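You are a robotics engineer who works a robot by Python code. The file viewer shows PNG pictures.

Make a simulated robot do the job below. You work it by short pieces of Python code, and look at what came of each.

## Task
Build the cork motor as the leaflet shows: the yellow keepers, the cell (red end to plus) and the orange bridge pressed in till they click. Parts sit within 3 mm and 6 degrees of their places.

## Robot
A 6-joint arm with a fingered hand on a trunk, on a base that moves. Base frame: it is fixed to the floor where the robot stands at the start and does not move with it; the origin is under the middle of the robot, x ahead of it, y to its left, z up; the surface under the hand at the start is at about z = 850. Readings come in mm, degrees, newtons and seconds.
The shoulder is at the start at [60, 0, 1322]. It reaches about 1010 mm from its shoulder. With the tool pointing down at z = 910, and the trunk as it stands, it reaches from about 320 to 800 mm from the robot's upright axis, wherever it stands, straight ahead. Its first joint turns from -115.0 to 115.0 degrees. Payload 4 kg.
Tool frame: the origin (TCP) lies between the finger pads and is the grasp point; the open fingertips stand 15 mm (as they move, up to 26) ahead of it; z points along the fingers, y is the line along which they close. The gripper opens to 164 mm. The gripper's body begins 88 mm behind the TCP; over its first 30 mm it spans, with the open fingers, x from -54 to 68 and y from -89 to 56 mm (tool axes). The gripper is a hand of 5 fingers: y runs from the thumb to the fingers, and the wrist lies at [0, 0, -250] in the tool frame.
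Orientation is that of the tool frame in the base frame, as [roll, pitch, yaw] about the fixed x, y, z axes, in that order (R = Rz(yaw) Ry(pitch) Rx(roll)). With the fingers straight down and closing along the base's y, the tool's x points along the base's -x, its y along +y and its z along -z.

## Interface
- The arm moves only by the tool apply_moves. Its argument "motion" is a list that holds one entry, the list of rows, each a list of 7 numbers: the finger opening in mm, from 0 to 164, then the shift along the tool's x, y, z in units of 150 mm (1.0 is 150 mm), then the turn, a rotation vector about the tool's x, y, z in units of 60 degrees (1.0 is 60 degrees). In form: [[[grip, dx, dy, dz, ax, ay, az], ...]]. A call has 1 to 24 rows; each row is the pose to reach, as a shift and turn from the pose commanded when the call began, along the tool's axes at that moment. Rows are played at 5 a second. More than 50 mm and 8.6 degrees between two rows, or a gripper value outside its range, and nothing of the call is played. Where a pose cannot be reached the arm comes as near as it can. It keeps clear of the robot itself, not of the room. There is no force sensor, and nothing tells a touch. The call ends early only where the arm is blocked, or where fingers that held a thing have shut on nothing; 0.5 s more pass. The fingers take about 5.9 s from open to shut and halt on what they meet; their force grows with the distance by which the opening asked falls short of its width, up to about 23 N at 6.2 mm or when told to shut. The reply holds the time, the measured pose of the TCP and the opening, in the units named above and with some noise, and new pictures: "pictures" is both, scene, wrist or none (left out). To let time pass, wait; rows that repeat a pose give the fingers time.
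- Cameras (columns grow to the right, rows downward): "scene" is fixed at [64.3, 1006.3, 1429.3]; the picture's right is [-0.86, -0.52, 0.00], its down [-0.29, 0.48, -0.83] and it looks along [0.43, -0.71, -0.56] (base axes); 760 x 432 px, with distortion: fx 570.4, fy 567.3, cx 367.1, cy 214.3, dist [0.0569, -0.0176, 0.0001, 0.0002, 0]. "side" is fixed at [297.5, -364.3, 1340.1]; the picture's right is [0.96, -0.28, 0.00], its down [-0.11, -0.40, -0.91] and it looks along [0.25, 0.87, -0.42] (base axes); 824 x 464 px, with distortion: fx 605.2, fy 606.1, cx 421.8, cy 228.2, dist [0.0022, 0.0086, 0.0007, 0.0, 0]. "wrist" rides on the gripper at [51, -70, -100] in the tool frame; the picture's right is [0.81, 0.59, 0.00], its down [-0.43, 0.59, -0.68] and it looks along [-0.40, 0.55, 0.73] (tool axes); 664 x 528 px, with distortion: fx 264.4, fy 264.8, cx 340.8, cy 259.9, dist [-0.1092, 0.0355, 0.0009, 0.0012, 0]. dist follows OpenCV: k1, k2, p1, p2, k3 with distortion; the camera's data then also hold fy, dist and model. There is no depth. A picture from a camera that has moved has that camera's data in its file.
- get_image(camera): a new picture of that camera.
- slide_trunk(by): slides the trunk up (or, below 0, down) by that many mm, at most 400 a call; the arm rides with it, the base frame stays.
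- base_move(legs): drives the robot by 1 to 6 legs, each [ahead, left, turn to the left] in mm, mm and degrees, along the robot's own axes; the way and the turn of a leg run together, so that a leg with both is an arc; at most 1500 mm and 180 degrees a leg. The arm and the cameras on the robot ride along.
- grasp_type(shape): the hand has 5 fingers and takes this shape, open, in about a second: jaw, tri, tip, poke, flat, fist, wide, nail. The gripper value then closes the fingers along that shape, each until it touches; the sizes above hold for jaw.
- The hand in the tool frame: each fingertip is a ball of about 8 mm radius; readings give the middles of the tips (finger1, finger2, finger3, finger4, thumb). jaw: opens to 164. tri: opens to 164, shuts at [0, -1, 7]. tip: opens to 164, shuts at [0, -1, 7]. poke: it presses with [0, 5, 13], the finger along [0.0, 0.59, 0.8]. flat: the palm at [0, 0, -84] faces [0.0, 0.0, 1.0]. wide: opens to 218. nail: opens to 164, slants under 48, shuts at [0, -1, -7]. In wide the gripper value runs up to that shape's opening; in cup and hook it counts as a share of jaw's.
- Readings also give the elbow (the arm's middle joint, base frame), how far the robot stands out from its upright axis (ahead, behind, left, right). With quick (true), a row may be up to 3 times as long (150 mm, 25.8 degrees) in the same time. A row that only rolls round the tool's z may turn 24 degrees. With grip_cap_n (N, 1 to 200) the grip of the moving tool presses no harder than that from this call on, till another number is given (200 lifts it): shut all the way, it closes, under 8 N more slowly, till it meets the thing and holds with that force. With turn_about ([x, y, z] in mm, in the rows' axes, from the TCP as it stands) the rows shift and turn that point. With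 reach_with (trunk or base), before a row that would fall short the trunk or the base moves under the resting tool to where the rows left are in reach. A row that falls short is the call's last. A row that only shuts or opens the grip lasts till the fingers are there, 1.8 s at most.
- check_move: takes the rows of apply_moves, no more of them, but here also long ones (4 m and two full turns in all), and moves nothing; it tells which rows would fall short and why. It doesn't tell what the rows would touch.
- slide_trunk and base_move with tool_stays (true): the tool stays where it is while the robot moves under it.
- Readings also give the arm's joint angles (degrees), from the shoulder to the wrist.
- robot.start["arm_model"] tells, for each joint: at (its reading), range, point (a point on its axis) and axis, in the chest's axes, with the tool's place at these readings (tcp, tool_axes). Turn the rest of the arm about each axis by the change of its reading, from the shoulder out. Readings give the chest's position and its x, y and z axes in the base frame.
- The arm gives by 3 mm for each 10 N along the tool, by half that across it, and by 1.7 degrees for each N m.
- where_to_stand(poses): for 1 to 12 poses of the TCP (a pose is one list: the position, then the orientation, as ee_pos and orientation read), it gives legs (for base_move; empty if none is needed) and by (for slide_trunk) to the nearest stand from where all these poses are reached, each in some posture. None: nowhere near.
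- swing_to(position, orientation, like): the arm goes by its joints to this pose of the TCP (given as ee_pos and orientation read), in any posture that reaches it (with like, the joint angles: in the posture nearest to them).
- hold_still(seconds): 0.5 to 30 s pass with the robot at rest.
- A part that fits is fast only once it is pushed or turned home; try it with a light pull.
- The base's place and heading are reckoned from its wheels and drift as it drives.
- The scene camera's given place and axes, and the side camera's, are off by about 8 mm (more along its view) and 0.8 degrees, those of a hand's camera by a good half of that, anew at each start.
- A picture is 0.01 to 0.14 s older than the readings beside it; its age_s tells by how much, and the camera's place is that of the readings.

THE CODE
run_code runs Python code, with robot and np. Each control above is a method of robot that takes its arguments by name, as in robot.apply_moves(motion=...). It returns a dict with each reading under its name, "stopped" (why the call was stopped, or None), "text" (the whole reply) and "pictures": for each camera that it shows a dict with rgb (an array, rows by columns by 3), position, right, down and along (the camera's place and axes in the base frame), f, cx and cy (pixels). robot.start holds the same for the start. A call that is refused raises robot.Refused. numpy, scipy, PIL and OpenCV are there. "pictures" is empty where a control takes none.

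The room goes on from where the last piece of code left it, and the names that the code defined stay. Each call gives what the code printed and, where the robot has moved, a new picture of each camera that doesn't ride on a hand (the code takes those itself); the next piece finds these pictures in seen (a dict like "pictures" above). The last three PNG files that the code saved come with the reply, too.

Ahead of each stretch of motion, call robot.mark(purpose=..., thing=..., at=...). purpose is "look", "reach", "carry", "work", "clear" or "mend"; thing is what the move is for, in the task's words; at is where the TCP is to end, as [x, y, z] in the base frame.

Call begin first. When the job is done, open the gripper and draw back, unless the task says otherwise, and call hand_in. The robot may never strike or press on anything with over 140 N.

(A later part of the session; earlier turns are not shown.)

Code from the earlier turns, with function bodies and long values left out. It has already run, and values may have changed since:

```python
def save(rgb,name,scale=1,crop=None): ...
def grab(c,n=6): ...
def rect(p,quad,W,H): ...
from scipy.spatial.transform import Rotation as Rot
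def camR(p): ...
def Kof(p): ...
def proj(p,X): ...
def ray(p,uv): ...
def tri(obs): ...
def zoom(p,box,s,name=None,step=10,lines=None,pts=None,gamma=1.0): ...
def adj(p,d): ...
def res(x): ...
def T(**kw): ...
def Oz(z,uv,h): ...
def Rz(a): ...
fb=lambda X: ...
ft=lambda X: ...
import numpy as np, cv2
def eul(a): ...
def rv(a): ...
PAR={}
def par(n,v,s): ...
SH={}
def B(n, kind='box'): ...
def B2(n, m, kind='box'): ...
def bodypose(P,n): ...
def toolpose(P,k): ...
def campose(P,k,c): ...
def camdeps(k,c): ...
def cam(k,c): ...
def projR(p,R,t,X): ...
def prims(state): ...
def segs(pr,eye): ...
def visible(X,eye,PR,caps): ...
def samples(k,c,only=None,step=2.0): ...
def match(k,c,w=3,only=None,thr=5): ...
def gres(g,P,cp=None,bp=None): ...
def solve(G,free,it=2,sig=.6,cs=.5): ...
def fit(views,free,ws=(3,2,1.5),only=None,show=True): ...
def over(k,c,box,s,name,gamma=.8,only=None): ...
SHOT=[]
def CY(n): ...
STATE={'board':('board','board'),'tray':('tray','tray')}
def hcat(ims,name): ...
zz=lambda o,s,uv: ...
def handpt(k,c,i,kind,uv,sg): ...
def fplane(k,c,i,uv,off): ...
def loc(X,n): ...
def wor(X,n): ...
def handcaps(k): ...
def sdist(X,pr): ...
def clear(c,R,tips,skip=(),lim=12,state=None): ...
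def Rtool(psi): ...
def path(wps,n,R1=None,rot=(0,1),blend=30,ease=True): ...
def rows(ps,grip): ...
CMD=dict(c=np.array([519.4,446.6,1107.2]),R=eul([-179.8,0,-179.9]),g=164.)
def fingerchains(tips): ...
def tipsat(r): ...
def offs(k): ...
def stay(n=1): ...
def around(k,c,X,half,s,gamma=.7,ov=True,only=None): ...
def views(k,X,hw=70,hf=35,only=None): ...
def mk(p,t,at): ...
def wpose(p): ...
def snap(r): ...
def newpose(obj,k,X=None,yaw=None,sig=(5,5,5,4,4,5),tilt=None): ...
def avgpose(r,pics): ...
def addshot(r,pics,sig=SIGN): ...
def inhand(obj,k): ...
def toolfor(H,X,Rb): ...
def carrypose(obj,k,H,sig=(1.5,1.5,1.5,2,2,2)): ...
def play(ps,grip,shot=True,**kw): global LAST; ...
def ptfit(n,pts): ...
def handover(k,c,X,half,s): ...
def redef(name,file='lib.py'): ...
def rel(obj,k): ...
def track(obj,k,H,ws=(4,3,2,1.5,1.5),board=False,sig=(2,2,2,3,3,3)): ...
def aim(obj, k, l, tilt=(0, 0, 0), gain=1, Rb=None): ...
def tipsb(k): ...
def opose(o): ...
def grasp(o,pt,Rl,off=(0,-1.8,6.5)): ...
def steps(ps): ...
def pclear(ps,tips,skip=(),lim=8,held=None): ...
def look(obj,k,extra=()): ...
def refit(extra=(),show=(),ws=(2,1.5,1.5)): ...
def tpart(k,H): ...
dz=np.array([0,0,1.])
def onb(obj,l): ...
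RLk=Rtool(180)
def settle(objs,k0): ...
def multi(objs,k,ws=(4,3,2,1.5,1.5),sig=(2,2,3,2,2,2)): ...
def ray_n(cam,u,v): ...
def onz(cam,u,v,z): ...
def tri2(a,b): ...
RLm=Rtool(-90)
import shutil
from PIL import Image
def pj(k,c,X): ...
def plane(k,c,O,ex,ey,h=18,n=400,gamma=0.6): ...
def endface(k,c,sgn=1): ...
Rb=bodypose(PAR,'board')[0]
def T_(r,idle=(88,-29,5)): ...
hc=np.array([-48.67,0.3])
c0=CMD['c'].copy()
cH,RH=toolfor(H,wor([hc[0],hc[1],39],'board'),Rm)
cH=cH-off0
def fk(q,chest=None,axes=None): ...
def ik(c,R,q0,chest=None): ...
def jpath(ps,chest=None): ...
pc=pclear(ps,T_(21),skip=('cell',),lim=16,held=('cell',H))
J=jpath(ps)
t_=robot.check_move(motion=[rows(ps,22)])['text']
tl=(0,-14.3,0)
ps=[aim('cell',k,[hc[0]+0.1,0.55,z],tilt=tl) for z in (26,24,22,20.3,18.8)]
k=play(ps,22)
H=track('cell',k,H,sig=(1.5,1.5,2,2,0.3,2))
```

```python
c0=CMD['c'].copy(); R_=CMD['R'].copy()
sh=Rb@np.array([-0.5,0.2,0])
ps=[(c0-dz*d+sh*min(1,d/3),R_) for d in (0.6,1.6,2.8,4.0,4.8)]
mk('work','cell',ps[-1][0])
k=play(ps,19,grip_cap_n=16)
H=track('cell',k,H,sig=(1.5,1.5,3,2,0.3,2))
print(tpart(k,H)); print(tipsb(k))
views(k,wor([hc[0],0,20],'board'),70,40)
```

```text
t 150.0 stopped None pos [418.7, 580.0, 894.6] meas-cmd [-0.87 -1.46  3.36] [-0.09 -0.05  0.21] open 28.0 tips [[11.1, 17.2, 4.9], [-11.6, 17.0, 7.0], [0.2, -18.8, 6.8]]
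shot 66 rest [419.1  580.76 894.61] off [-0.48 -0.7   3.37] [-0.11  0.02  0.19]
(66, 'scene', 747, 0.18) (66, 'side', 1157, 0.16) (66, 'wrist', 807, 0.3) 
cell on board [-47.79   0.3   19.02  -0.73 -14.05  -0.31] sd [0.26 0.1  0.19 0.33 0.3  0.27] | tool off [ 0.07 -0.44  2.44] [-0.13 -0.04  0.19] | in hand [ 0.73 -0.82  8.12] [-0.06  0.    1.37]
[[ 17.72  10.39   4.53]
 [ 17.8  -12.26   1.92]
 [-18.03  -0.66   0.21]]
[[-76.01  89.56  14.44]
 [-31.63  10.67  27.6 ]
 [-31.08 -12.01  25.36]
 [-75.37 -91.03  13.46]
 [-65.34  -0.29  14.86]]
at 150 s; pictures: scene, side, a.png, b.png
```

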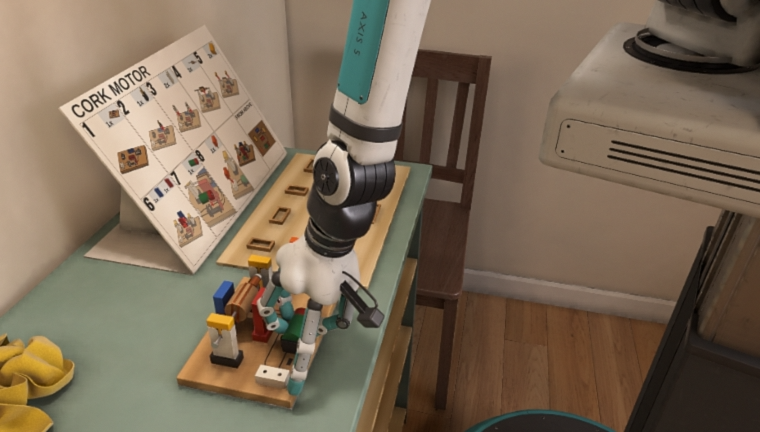

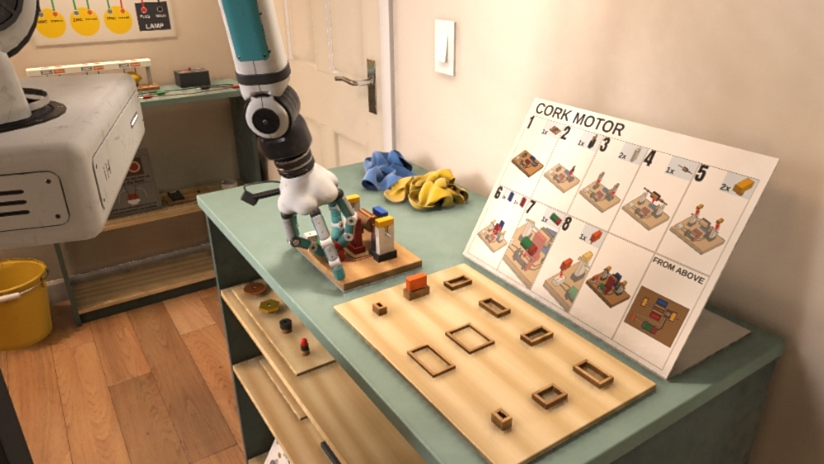

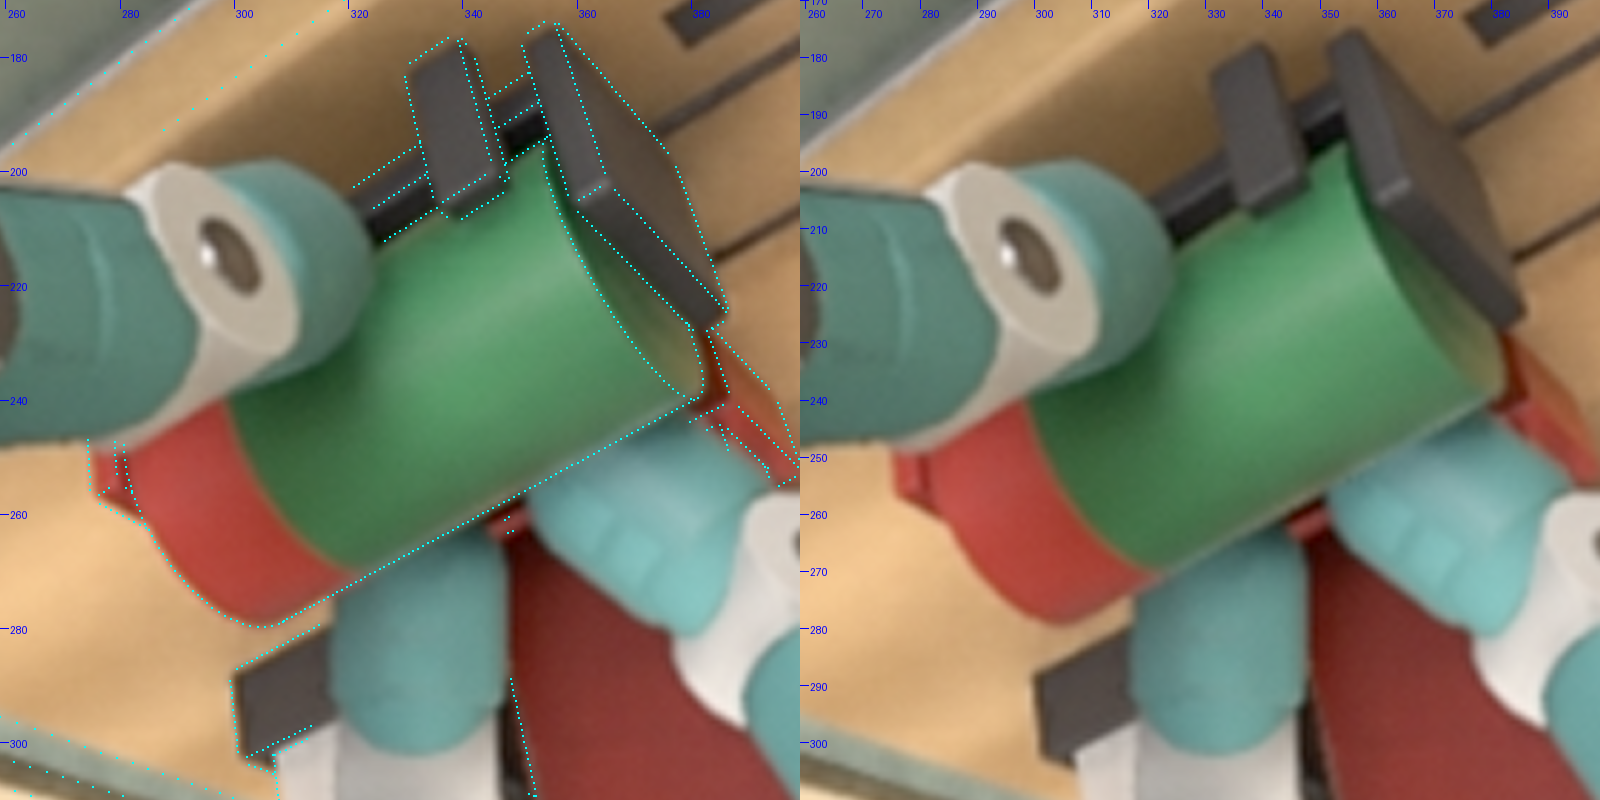

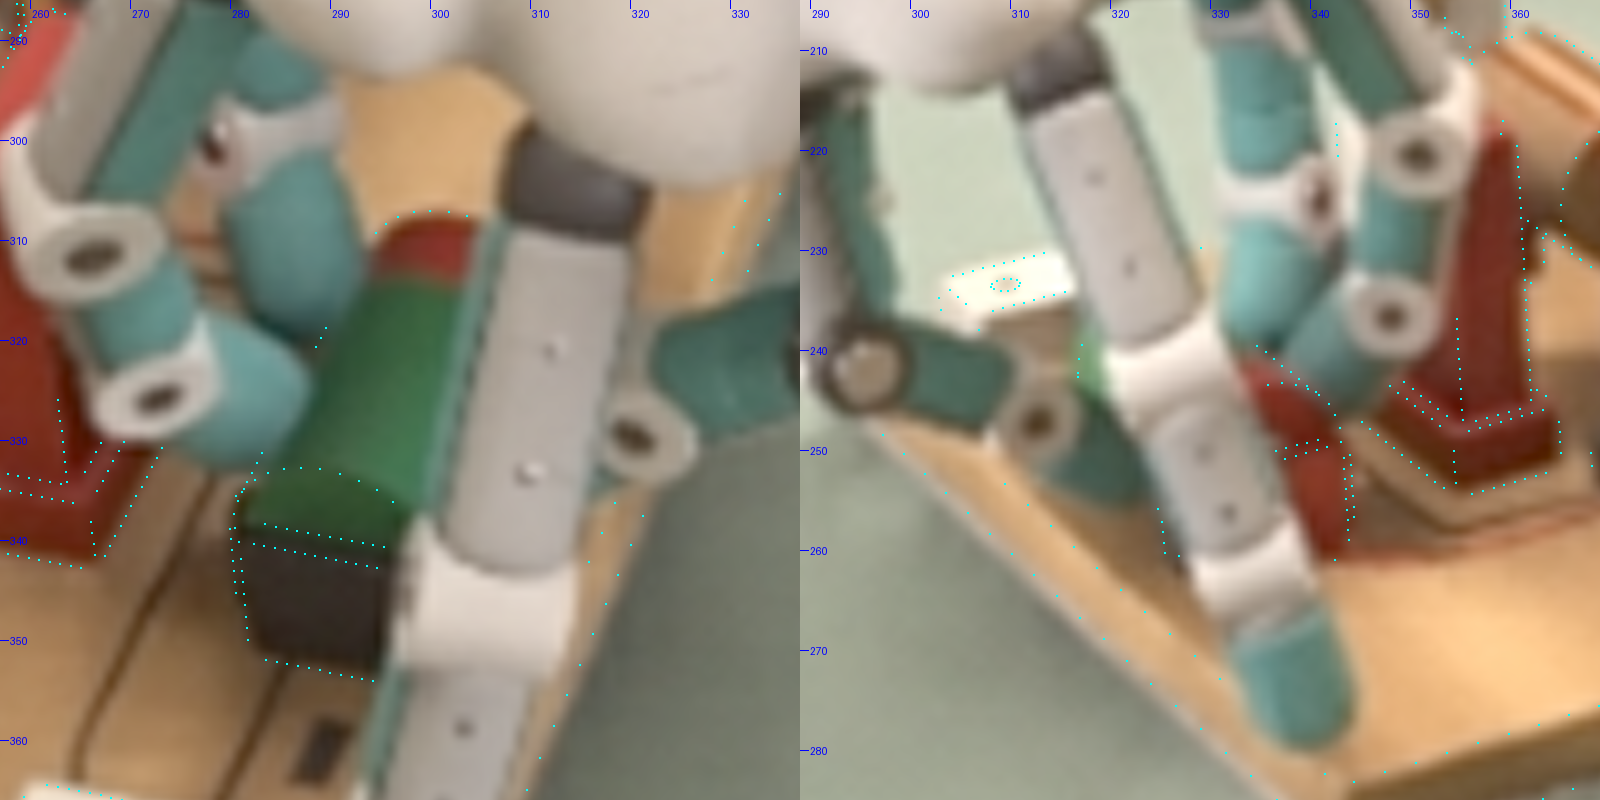

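```python
c0=CMD['c'].copy()
sh=Rb@np.array([-0.7,0.1,0])
ps=[(c0-dz*d+sh*min(1,d/2),R_) for d in (1.2,2.4,3.4,4.2)]
mk('work','cell',ps[-1][0])
k=play(ps,19)
H=track('cell',k,H,sig=(1.5,1.5,3,2,0.3,2))
print(tpart(k,H)); print(tipsb(k))
R__,c__=toolpose(PAR,k); print(clear(c__,R__,np.array(SHOT[k]['tips']),('cell',),6))
views(k,wor([hc[0],0,20],'board'),70,40)
```

```text
t 151.1 stopped None pos [420.0, 580.1, 891.7] meas-cmd [ 1.13 -1.25  4.66] [-0.03 -0.24  0.21] open 28.4 tips [[11.1, 17.2, 4.9], [-11.0, 17.5, 4.7], [-0.1, -19.5, 5.5]]
shot 67 rest [419.75 580.58 892.21] off [ 0.88 -0.77  5.17] [-0.04 -0.27  0.2 ]
(67, 'scene', 761, 0.18) (67, 'side', 1164, 0.16) (67, 'wrist', 781, 0.3) 
cell on board [-47.25  -0.09  15.95  -0.77 -14.28  -0.91] sd [0.3  0.12 0.21 0.37 0.3  0.3 ] | tool off [ 0.67 -0.41  3.72] [-0.05 -0.28  0.17] | in hand [ 0.38 -0.27  8.46] [ 0.02 -0.16  0.55]
[[ 17.04  10.88   4.88]
 [ 17.69 -11.21   4.56]
 [-19.36  -0.85   1.77]]
[[-75.86  89.03  11.16]
 [-31.75  10.62  24.76]
 [-31.43 -11.48  24.86]
 [-75.88 -88.87  10.39]
 [-66.46  -0.64  12.89]]
[((2, 'board', 13), 0.5), ((1, 'board', 14), 0.6), ((3, 'board', 0), 2.3), ((0, 'board', 0), 3.0), ((4, 'board', 0), 4.7), ((4, 'board', 15), 5.0)]
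at 151 s; pictures: scene, side, a.png, b.png
```

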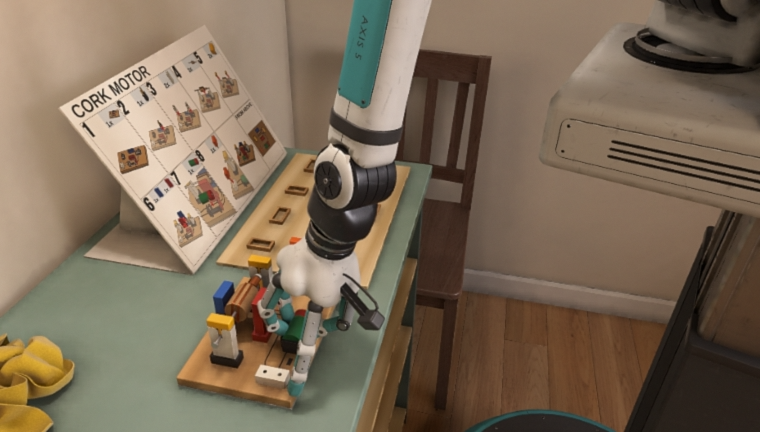

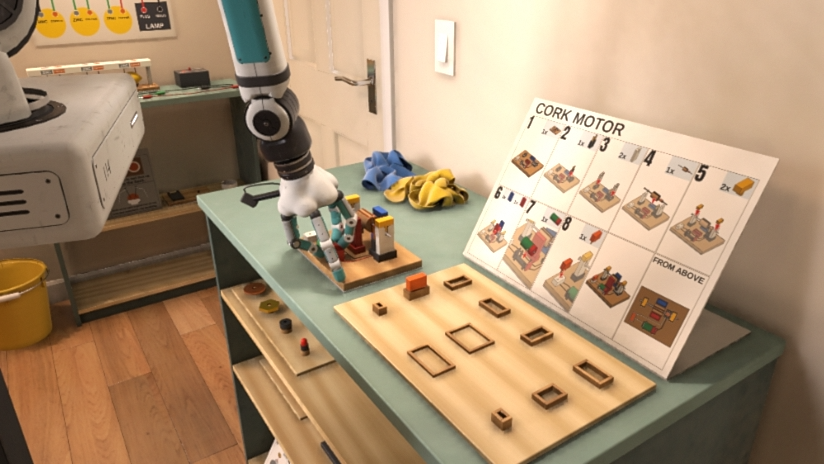

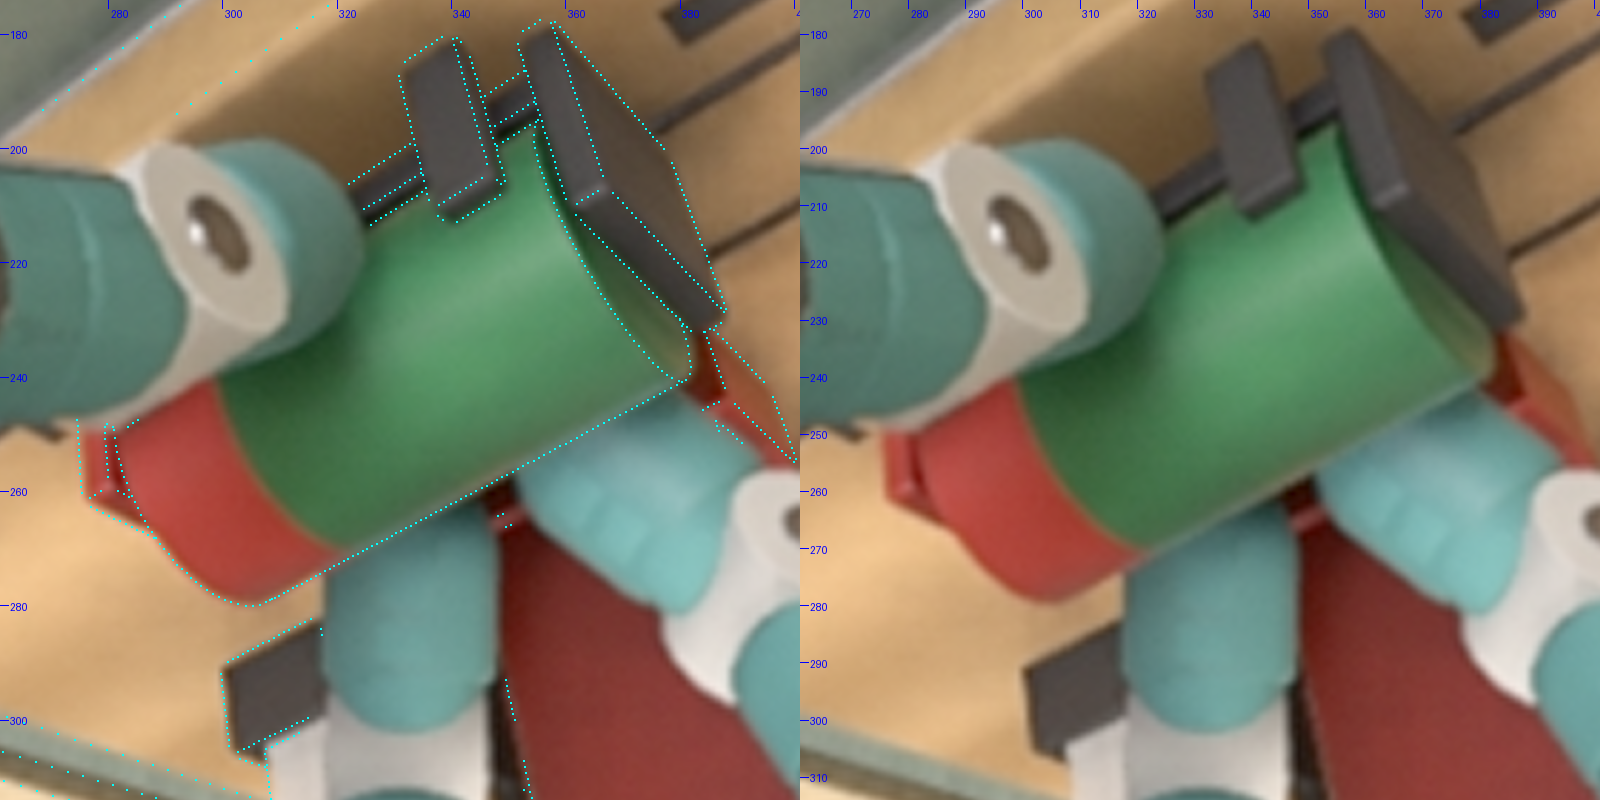

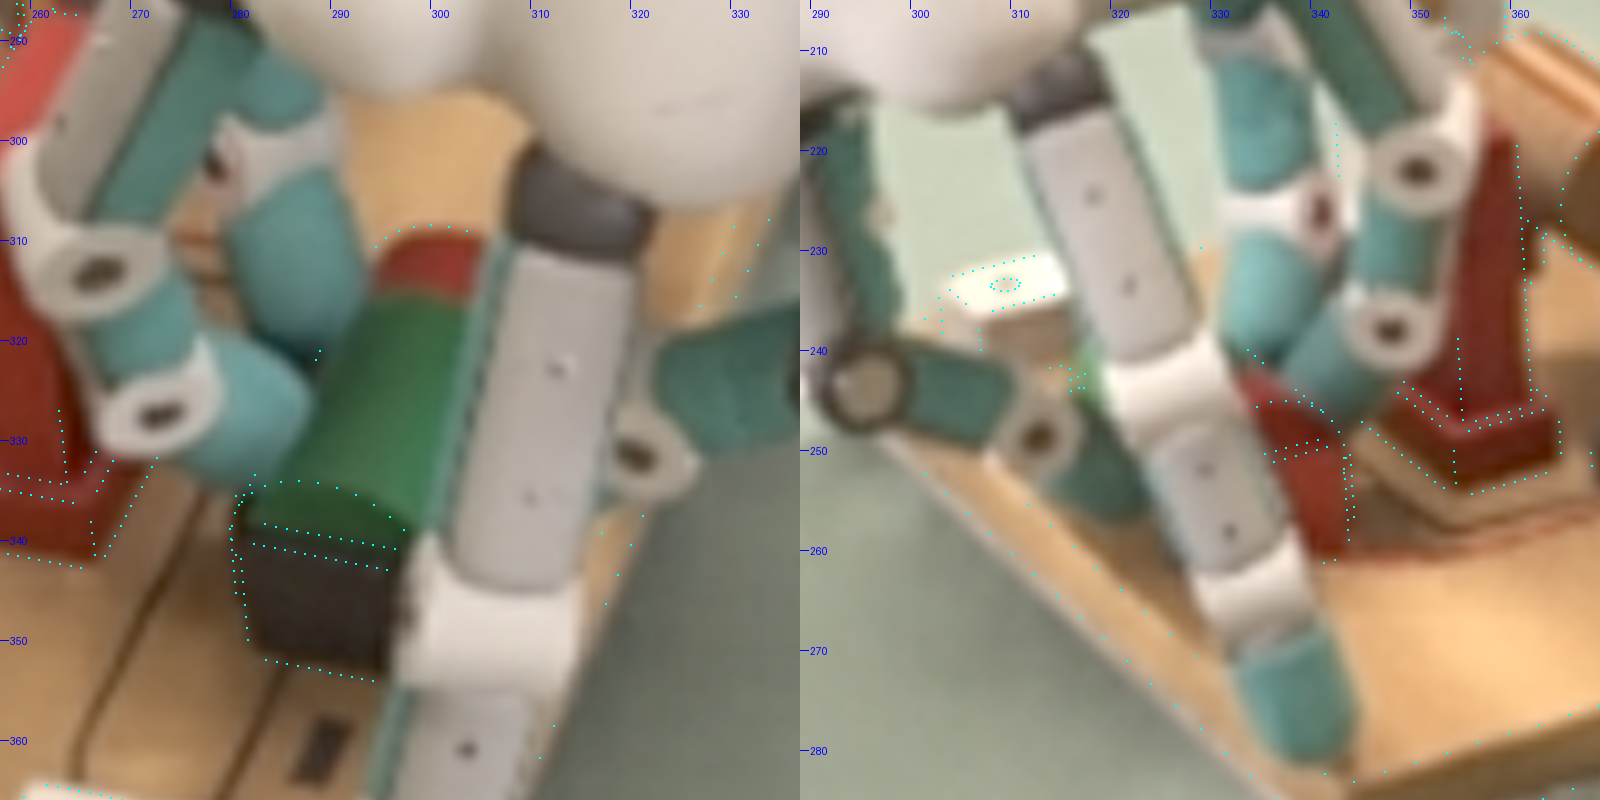

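```python
cP=CMD['c'].copy(); S_cell=STATE['cell']
ps=[(cP+dz*d,R_) for d in (3,6,8.8)]
mk('work','cell',ps[-1][0])
k=play(ps,22,grip_cap_n=8)
H=track('cell',k,None,sig=(1.5,1.5,3,2,0.3,2))
print(tpart(k,H)); print(tipsb(k))
views(k,wor([hc[0],0,20],'board'),70,40)
def dif(k0,k1,c,X,h,s):
    uv=pj(k1,c,X)[0].astype(int); a=[np.asarray(SHOT[kk]['pics'][c]['rgb']).astype(float)[max(uv[1]-h,0):uv[1]+h,uv[0]-h:uv[0]+h] for kk in (k0,k1)]
    d=np.clip(128+2.5*(a[1]*a[0].mean()/a[1].mean()-a[0]),0,255).astype(np.uint8)
    return Image.fromarray(d).resize((int(d.shape[1]*s),int(d.shape[0]*s)),Image.BICUBIC)
hcat([dif(k-1,k,'scene',wor([0,0,20],'board'),90,4.4),dif(k-1,k,'side',wor([0,0,20],'board'),72,5.5)],'c.png')
```

```text
t 152.1 stopped None pos [420.5, 581.4, 893.6] meas-cmd [ 1.63  0.05 -2.24] [-0.12  0.05  0.21] open 27.1 tips [[11.6, 16.5, 5.9], [-12.9, 16.4, 5.9], [-0.7, -21.2, 6.1]]
shot 68 rest [419.99 581.   893.51] off [ 1.12 -0.35 -2.33] [-0.14  0.07  0.2 ]
(68, 'scene', 741, 0.18) (68, 'side', 1160, 0.16) (68, 'wrist', 818, 0.27) 
cell on board [-46.76  -0.46  15.57  -1.27 -14.13  -1.38] sd [0.28 0.13 0.21 0.39 0.3  0.31] | tool off [ 0.91 -0.34 -2.18] [-0.19  0.02  0.18] | in hand [-0.01 -0.98 11.65] 
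[[ 16.84  11.78   7.14]
 [ 17.33 -12.7    6.32]
 [-20.48  -1.33   4.34]]
[[-75.69  89.02  14.13]
 [-31.87  11.13  26.38]
 [-31.85 -13.37  26.17]
 [-75.69 -88.88  13.51]
 [-67.71  -1.25  14.8 ]]
at 152 s; pictures: scene, side, a.png, b.png, c.png
```

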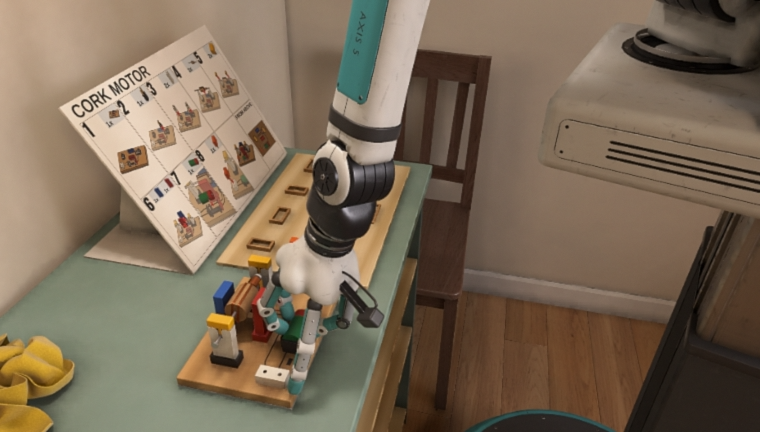

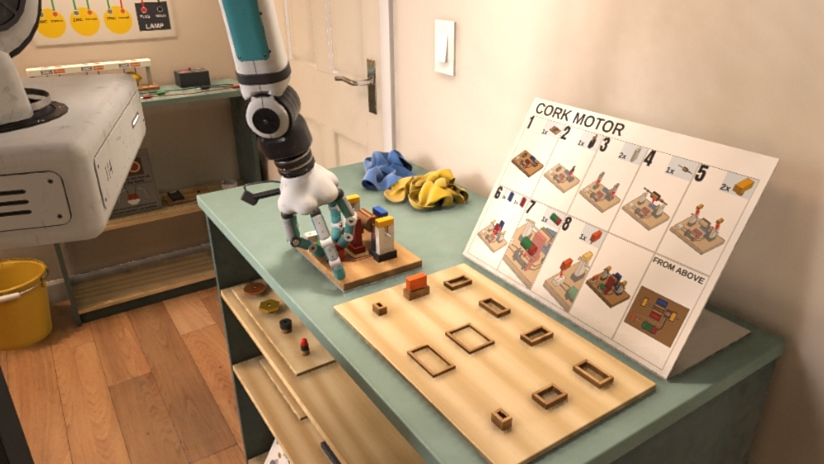

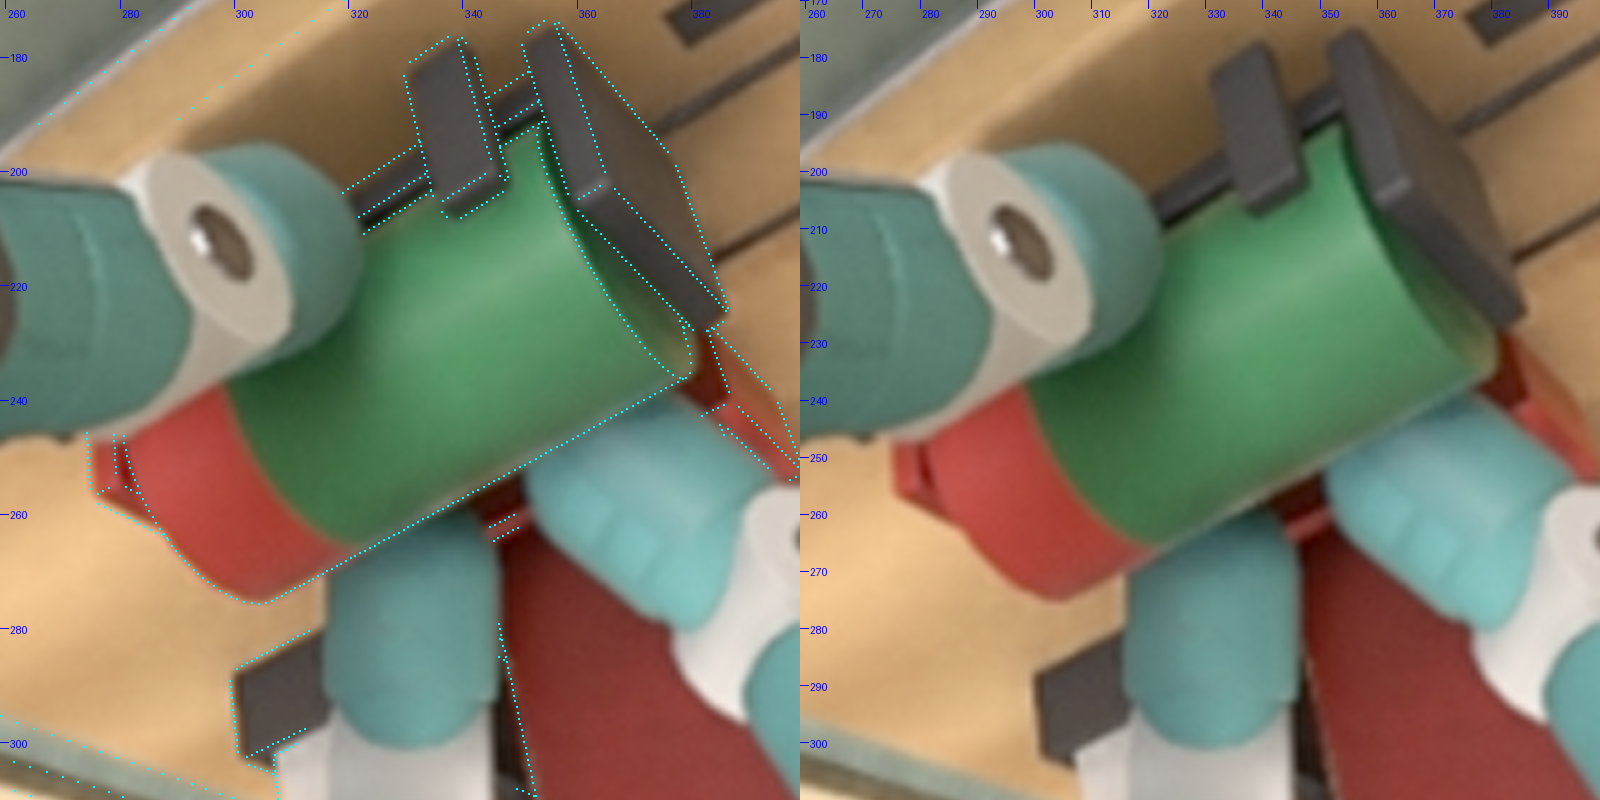

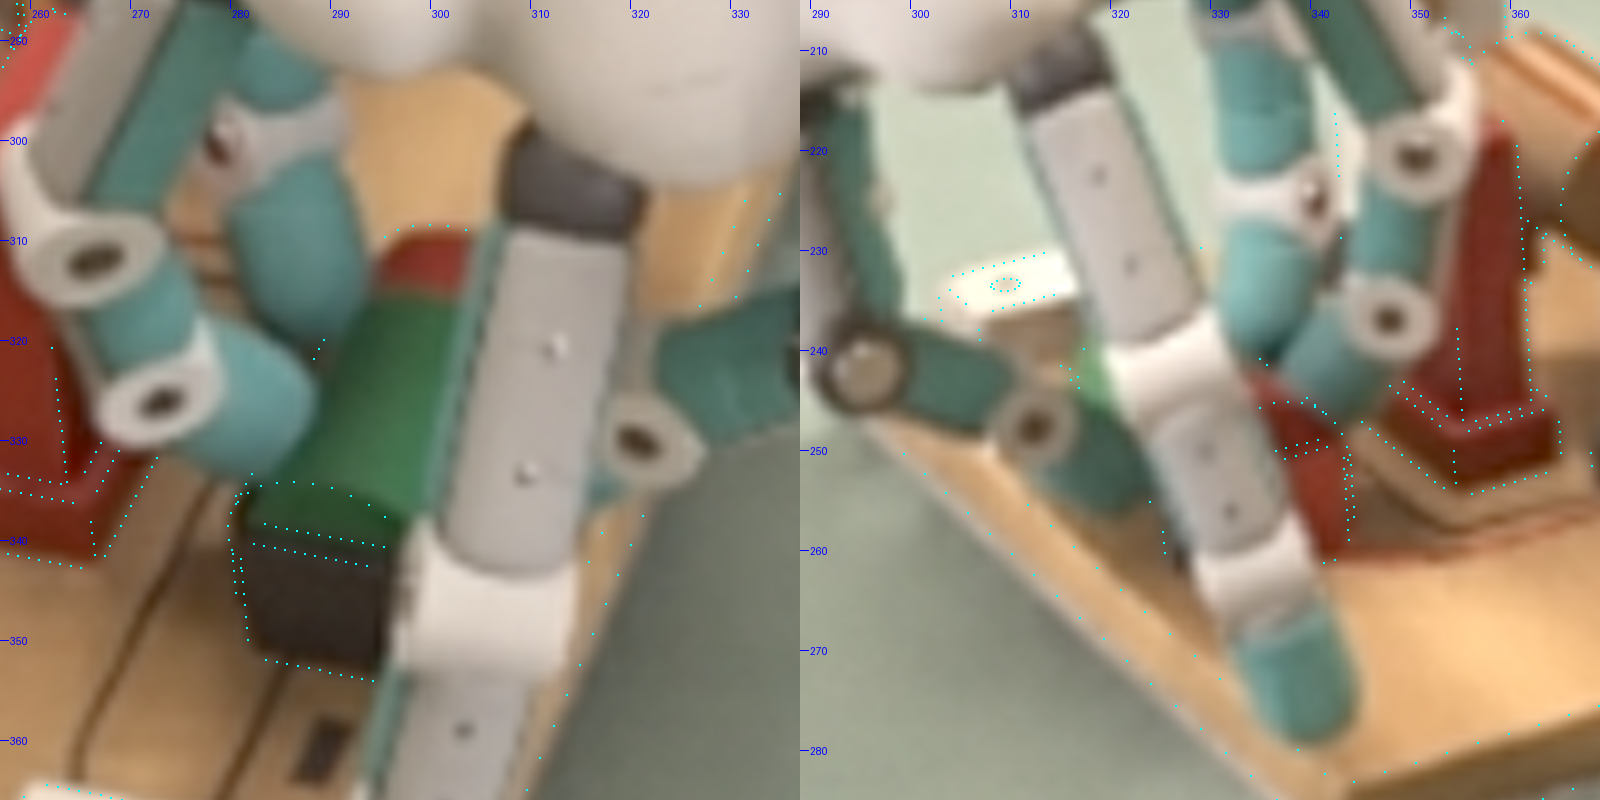

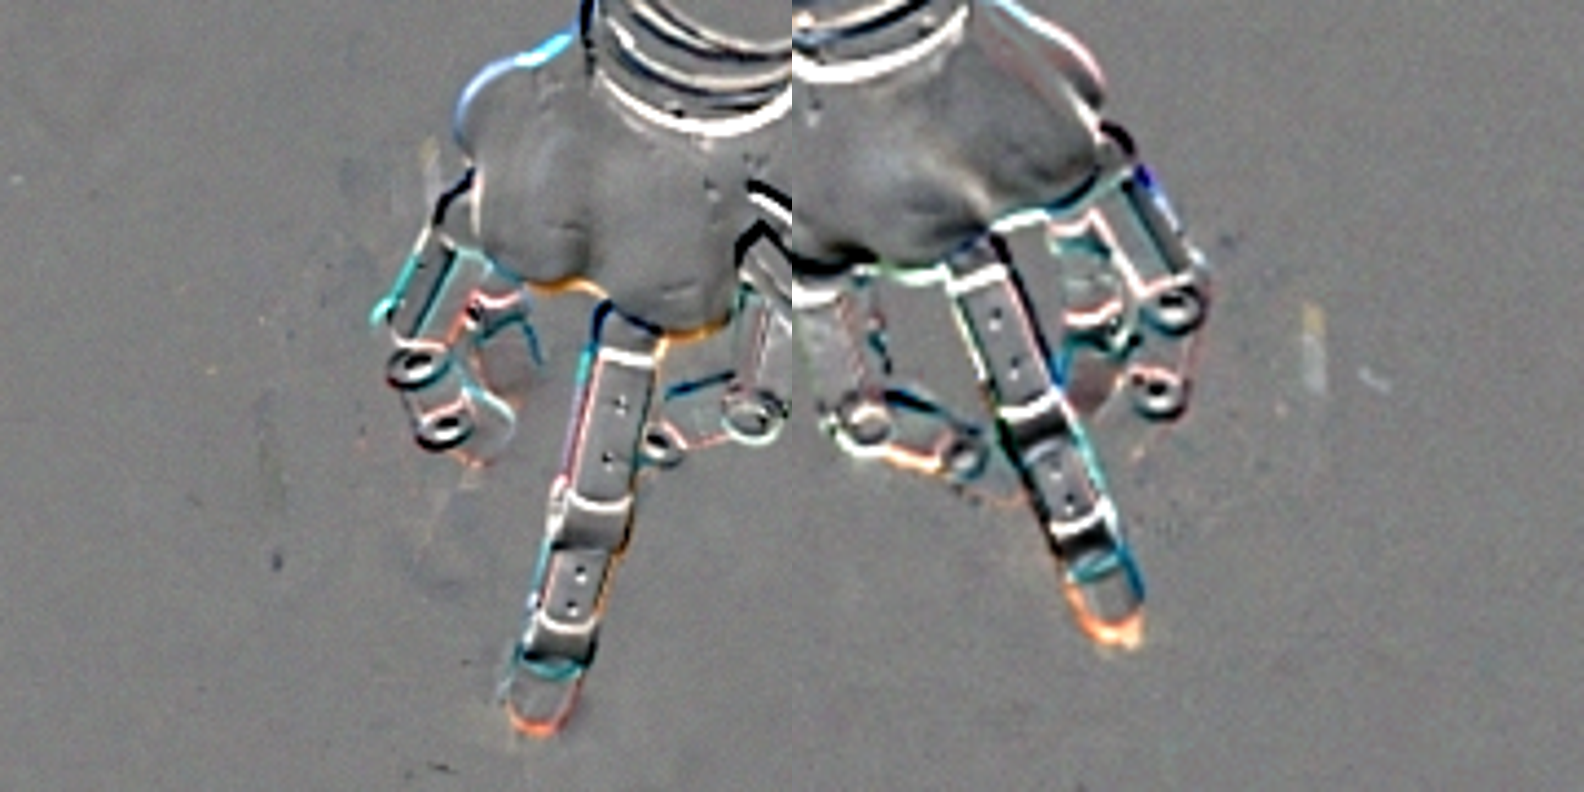

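```python
print([fn(PAR) for _,_,fn in SH['bridge']],loc(PAR['bridge_0'][:3],'tray'),loc(PAR['bridge_0'][:3],'board'),PAR['bridge_0'])
newpose('cell',k,wor([-48.65,0.1,17.1],'board'),yaw=16.7)
c0=CMD['c'].copy(); R_=CMD['R'].copy()
cO=c0+Rb@np.array([-1.2,0,-1.2])
g,Rg=grasp('bridge',[0,0,-7.5],RLk,off=(0,-1.5,6.0))
hov=g+dz*26-np.array([0.3,-1.4,-0.9])
# positions
CMD['c']=cO.copy()
n=23
pp=path([cO+Rb@np.array([-8,0,82]),hov+dz*58,hov],n,None,blend=[36,30])
CMD['c']=c0.copy()
def sm(x): x=np.clip(x,0,1); return x*x*(3-2*x)
def trap(x,a=0.2):
    x=np.clip(x,0,1); v=1/(1-a)
    return v*x*x/(2*a) if x<a else (1-v*(1-x)**2/(2*a) if x>1-a else v*(x-a/2))
Rv=Rb@RLm
wt=Rot.from_matrix(R_@Rv.T).as_rotvec(degrees=True); wy=Rot.from_matrix(Rg@Rv.T).as_rotvec(degrees=True)
ps=[(pp[i][0],rv(wt*(1-trap((i+1-3)/11)))@rv(wy*trap((i+1-6.5)/14))@Rv) for i in range(n)]
CMD['c']=cO.copy()
print(steps(ps))
for idle in ((88,-29,5),(111,-36,-9)): print(pclear(ps,T_(26,idle),lim=12))
q0=np.array(LAST['joint angles']); J=jpath(ps); print(J.round(0))
CMD['c']=c0.copy()
print(np.array([loc(p[0],'board') for p in ps]))
print(robot.check_move(motion=[rows(ps,36)])['text'])
```

```text
[([0, 0, np.float64(-9.999546351861595)], array([15.78,  6.32, 10.  ]), 0)] [ -2.82 149.68  33.52] [  11.28 -179.46   23.47] [529.23 427.07 890.18   0.02  -0.16  17.14]
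(np.float64(20.1), np.float64(8.2))
[((2, 'cell', 0), (0.8, 0)), ((1, 'cell', 0), (1.2, 0)), ((2, 'board', 13), (3.2, 0)), ((1, 'board', 14), (3.5, 0)), ((4, 'cell', 0), (4.2, 0)), ((3, 'board', 0), (6.2, 0)), ((1, 'red', 0), (6.5, 0)), ((4, 'board', 0), (6.5, 0)), ((2, 'red', 0), (6.6, 0)), ((1, 'board', 12), (6.8, 0)), ((2, 'board', 8), (6.8, 0)), ((0, 'board', 0), (8.0, 0)), ((0, 'board', 6), (8.4, 0)), ((4, 'board', 10), (10.1, 0)), ((4, 'board', 9), (10.6, 0))]
[((2, 'cell', 0), (0.8, 0)), ((1, 'cell', 0), (1.2, 0)), ((2, 'board', 13), (3.2, 0)), ((1, 'board', 14), (3.5, 0)), ((4, 'cell', 0), (4.2, 0)), ((1, 'red', 0), (6.5, 0)), ((4, 'board', 0), (6.5, 0)), ((2, 'red', 0), (6.6, 0)), ((1, 'board', 12), (6.8, 0)), ((2, 'board', 8), (6.8, 0)), ((4, 'board', 10), (10.1, 0)), ((4, 'board', 9), (10.6, 0))]
[[ -51.   49.    0.  118. -108.   10.  141.]
 [ -51.   49.    0.  119. -106.   10.  139.]
 [ -51.   47.    0.  120. -102.    9.  135.]
 [ -51.   46.    0.  120.  -93.    9.  126.]
 [ -50.   44.    0.  120.  -74.    8.  106.]
 [ -50.   41.    0.  120.  -48.    9.   80.]
 [ -49.   39.    0.  120.  -30.   12.   61.]
 [ -46.   37.    0.  120.  -18.   14.   51.]
 [ -44.   37.    0.  119.  -11.   17.   47.]
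 [ -41.   38.    0.  118.   -7.   19.   47.]
 [ -38.   38.    0.  117.   -3.   21.   49.]
 [ -35.   39.    0.  115.   -1.   24.   52.]
 [ -32.   40.    0.  114.   -0.   26.   57.]
 [ -30.   40.    0.  113.    0.   27.   62.]
 [ -28.   40.    0.  112.    0.   27.   68.]
 [ -26.   41.    0.  112.    0.   28.   74.]
 [ -24.   42.    0.  111.    0.   27.   80.]
 [ -23.   44.    0.  110.    0.   26.   87.]
 [ -23.   46.    0.  109.    0.   25.   93.]
 [ -23.   47.    0.  108.    0.   24.   96.]
 [ -23.   48.    0.  108.    0.   24.   96.]
 [ -23.   49.    0.  108.    0.   23.   96.]
 [ -23.   49.    0.  108.    0.   23.   96.]]
[[ -51.46    0.03   29.65]
 [ -51.93    0.03   34.51]
 [ -52.68    0.03   42.24]
 [ -53.69    0.03   52.54]
 [ -54.92    0.03   65.11]
 [ -56.24   -0.22   79.64]
 [ -56.14   -4.34   95.25]
 [ -52.35  -16.81  106.57]
 [ -45.88  -33.98  109.38]
 [ -38.74  -52.08  109.06]
 [ -31.44  -70.6   108.74]
 [ -24.08  -89.27  108.42]
 [ -16.77 -107.79  108.1 ]
 [  -9.63 -125.89  107.79]
 [  -2.78 -143.28  107.49]
 [   3.67 -159.63  106.42]
 [   8.87 -172.82   99.06]
 [  11.17 -178.7    86.13]
 [  11.48 -179.53   73.56]
 [  11.47 -179.53   63.21]
 [  11.46 -179.53   55.44]
 [  11.46 -179.53   50.56]
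 [  11.46 -179.53   48.87]]
every row is in reach
fingertips at the last pose, as now bent (base frame): [[606.0, 480.0, 911.0], [546.0, 414.0, 909.0], [523.0, 406.0, 909.0], [436.0, 427.0, 910.0], [523.0, 446.0, 909.0]]
at 152 s; pictures: scene, side
```

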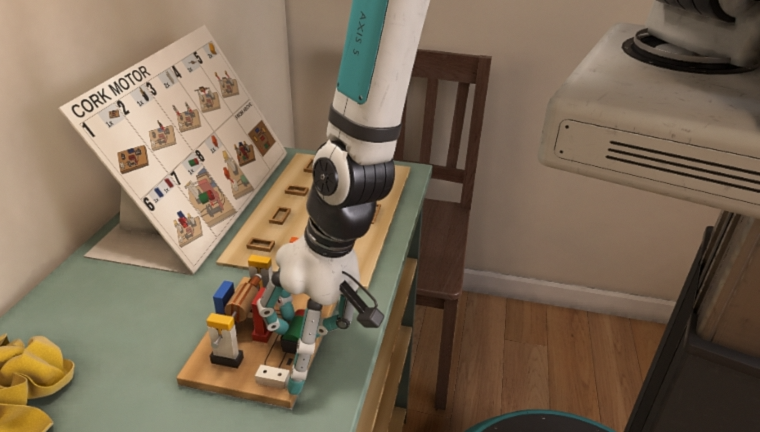

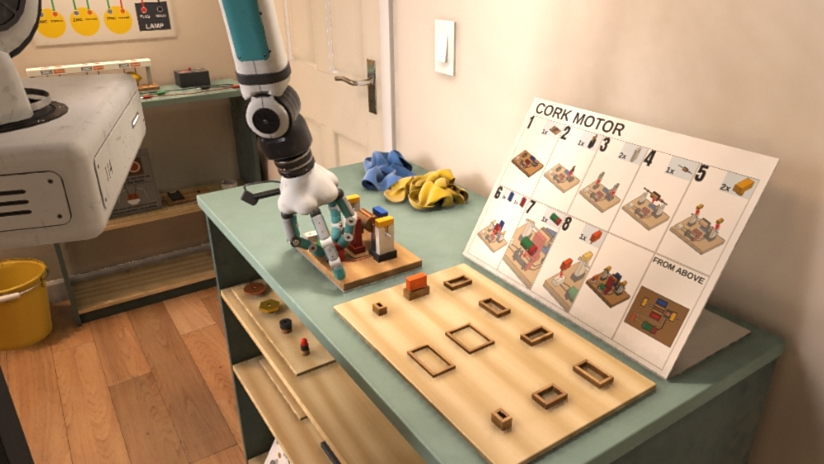

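```python
best=None
CMD['c']=cO.copy()
for s0,ln in ((3,11),(1,14),(0,16),(2,16),(4,13),(5,12),(0,18),(-1,16)):
    p_=[(pp[i][0],rv(wt*(1-trap((i+1-s0)/ln)))@rv(wy*trap((i+1-6.5)/14))@Rv) for i in range(n)]
    J=jpath(p_); dj=np.abs(np.diff(J,axis=0)).max(0)[4]
    pc=dict(pclear(p_,T_(26),lim=12)); cr=min([v[0] for kk,v in pc.items() if kk[1] in('red','rotor','p1','p2','k1','k2')]+[12])
    print(s0,ln,dj.round(0),J[:,5].min().round(1),cr,steps(p_))
    if cr>=5.5 and steps(p_)[1]<8.5 and (best is None or dj<best[0]): best=(dj,p_)
CMD['c']=c0.copy()
ps=best[1]
t_=robot.check_move(motion=[rows(ps,36)])['text']; print(t_); assert t_.startswith('every')
mk('clear','cell',cO)
play([((c0+cO)/2,R_),(cO,R_)],[29,36],shot=False)
assert LAST['opening']>33
mk('reach','orange bridge',g)
k=play(ps,[36]*9+[32,28,25]+[25]*(n-12))
ns=[newpose('cell',k,sig=(1,1,3,2,0.3,2))]+[newpose(o_,k,sig=(1,1,1,1.5,1.5,1.5)) for o_ in('red','p2','k2')]
fit([(k,'scene'),(k,'side')],ns,ws=(3,2,1.5,1.5),only=['cell','red','p2','k2'],show=False)
for o_ in ('cell','red','p2','k2'): print(o_,rel(o_,k))
o,oR=look('bridge',k)
views(k,wor([-30,0,20],'board'),60,40)
shutil.copy('b.png','c.png')
views(k,PAR['bridge_0'][:3]-dz*12,60,30)
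```

```text
3 11 26.0 8.5 6.5 (np.float64(20.1), np.float64(8.2))
1 14 22.0 8.0 6.5 (np.float64(20.1), np.float64(8.2))
0 16 20.0 8.0 6.5 (np.float64(20.1), np.float64(8.1))
2 16 20.0 8.5 6.5 (np.float64(20.1), np.float64(8.1))
4 13 21.0 9.0 6.5 (np.float64(20.1), np.float64(8.2))
5 12 19.0 9.2 6.5 (np.float64(20.1), np.float64(8.2))
0 18 19.0 8.0 6.5 (np.float64(20.1), np.float64(8.1))
-1 16 19.0 7.7 6.4 (np.float64(20.1), np.float64(8.1))
every row is in reach
fingertips at the last pose, as now bent (base frame): [[606.0, 480.0, 911.0], [546.0, 414.0, 909.0], [523.0, 406.0, 909.0], [436.0, 427.0, 910.0], [523.0, 446.0, 909.0]]
t 153.6 stopped None pos [416.8, 579.9, 895.6] meas-cmd [-0.92 -1.11  0.96] [-0.12  0.05  0.21] open 37.3 tips [[14.5, 21.1, 5.1], [-15.7, 21.0, 6.8], [-0.1, -24.8, 5.7]]
t 158.7 stopped None pos [529.8, 425.2, 915.9] meas-cmd [ 0.41 -1.84  0.32] [ 0.13 -0.07  0.26] open 25.6 tips [[12.0, 15.7, 7.5], [-11.8, 16.5, 6.2], [-0.2, -21.1, 5.7]]
shot 69 rest [530.67 425.86 915.86] off [ 1.28 -1.18  0.28] [ 0.17 -0.    0.24]
cell [-48.81   0.39  16.8   -0.37 -14.43   0.1 ]
red [-0.81  0.17 -0.25  0.14 -0.29 -0.45]
p2 [ 26.32 -60.22   0.78   0.5   -0.62  -0.16]
k2 [ 26.15 -60.99  73.21   0.05   0.23  -0.93]
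bridge [529.23 427.09 890.15   0.07  -0.09  17.23] [0.05 0.04 0.05 0.24 0.22 0.26] tool off [ 1.05 -1.28  0.24] [ 0.23 -0.07  0.23] n [-0.22 -0.1  -0.04  0.07 -0.06 -0.02]
at 159 s; pictures: scene, side, c.png, a.png, b.png
```

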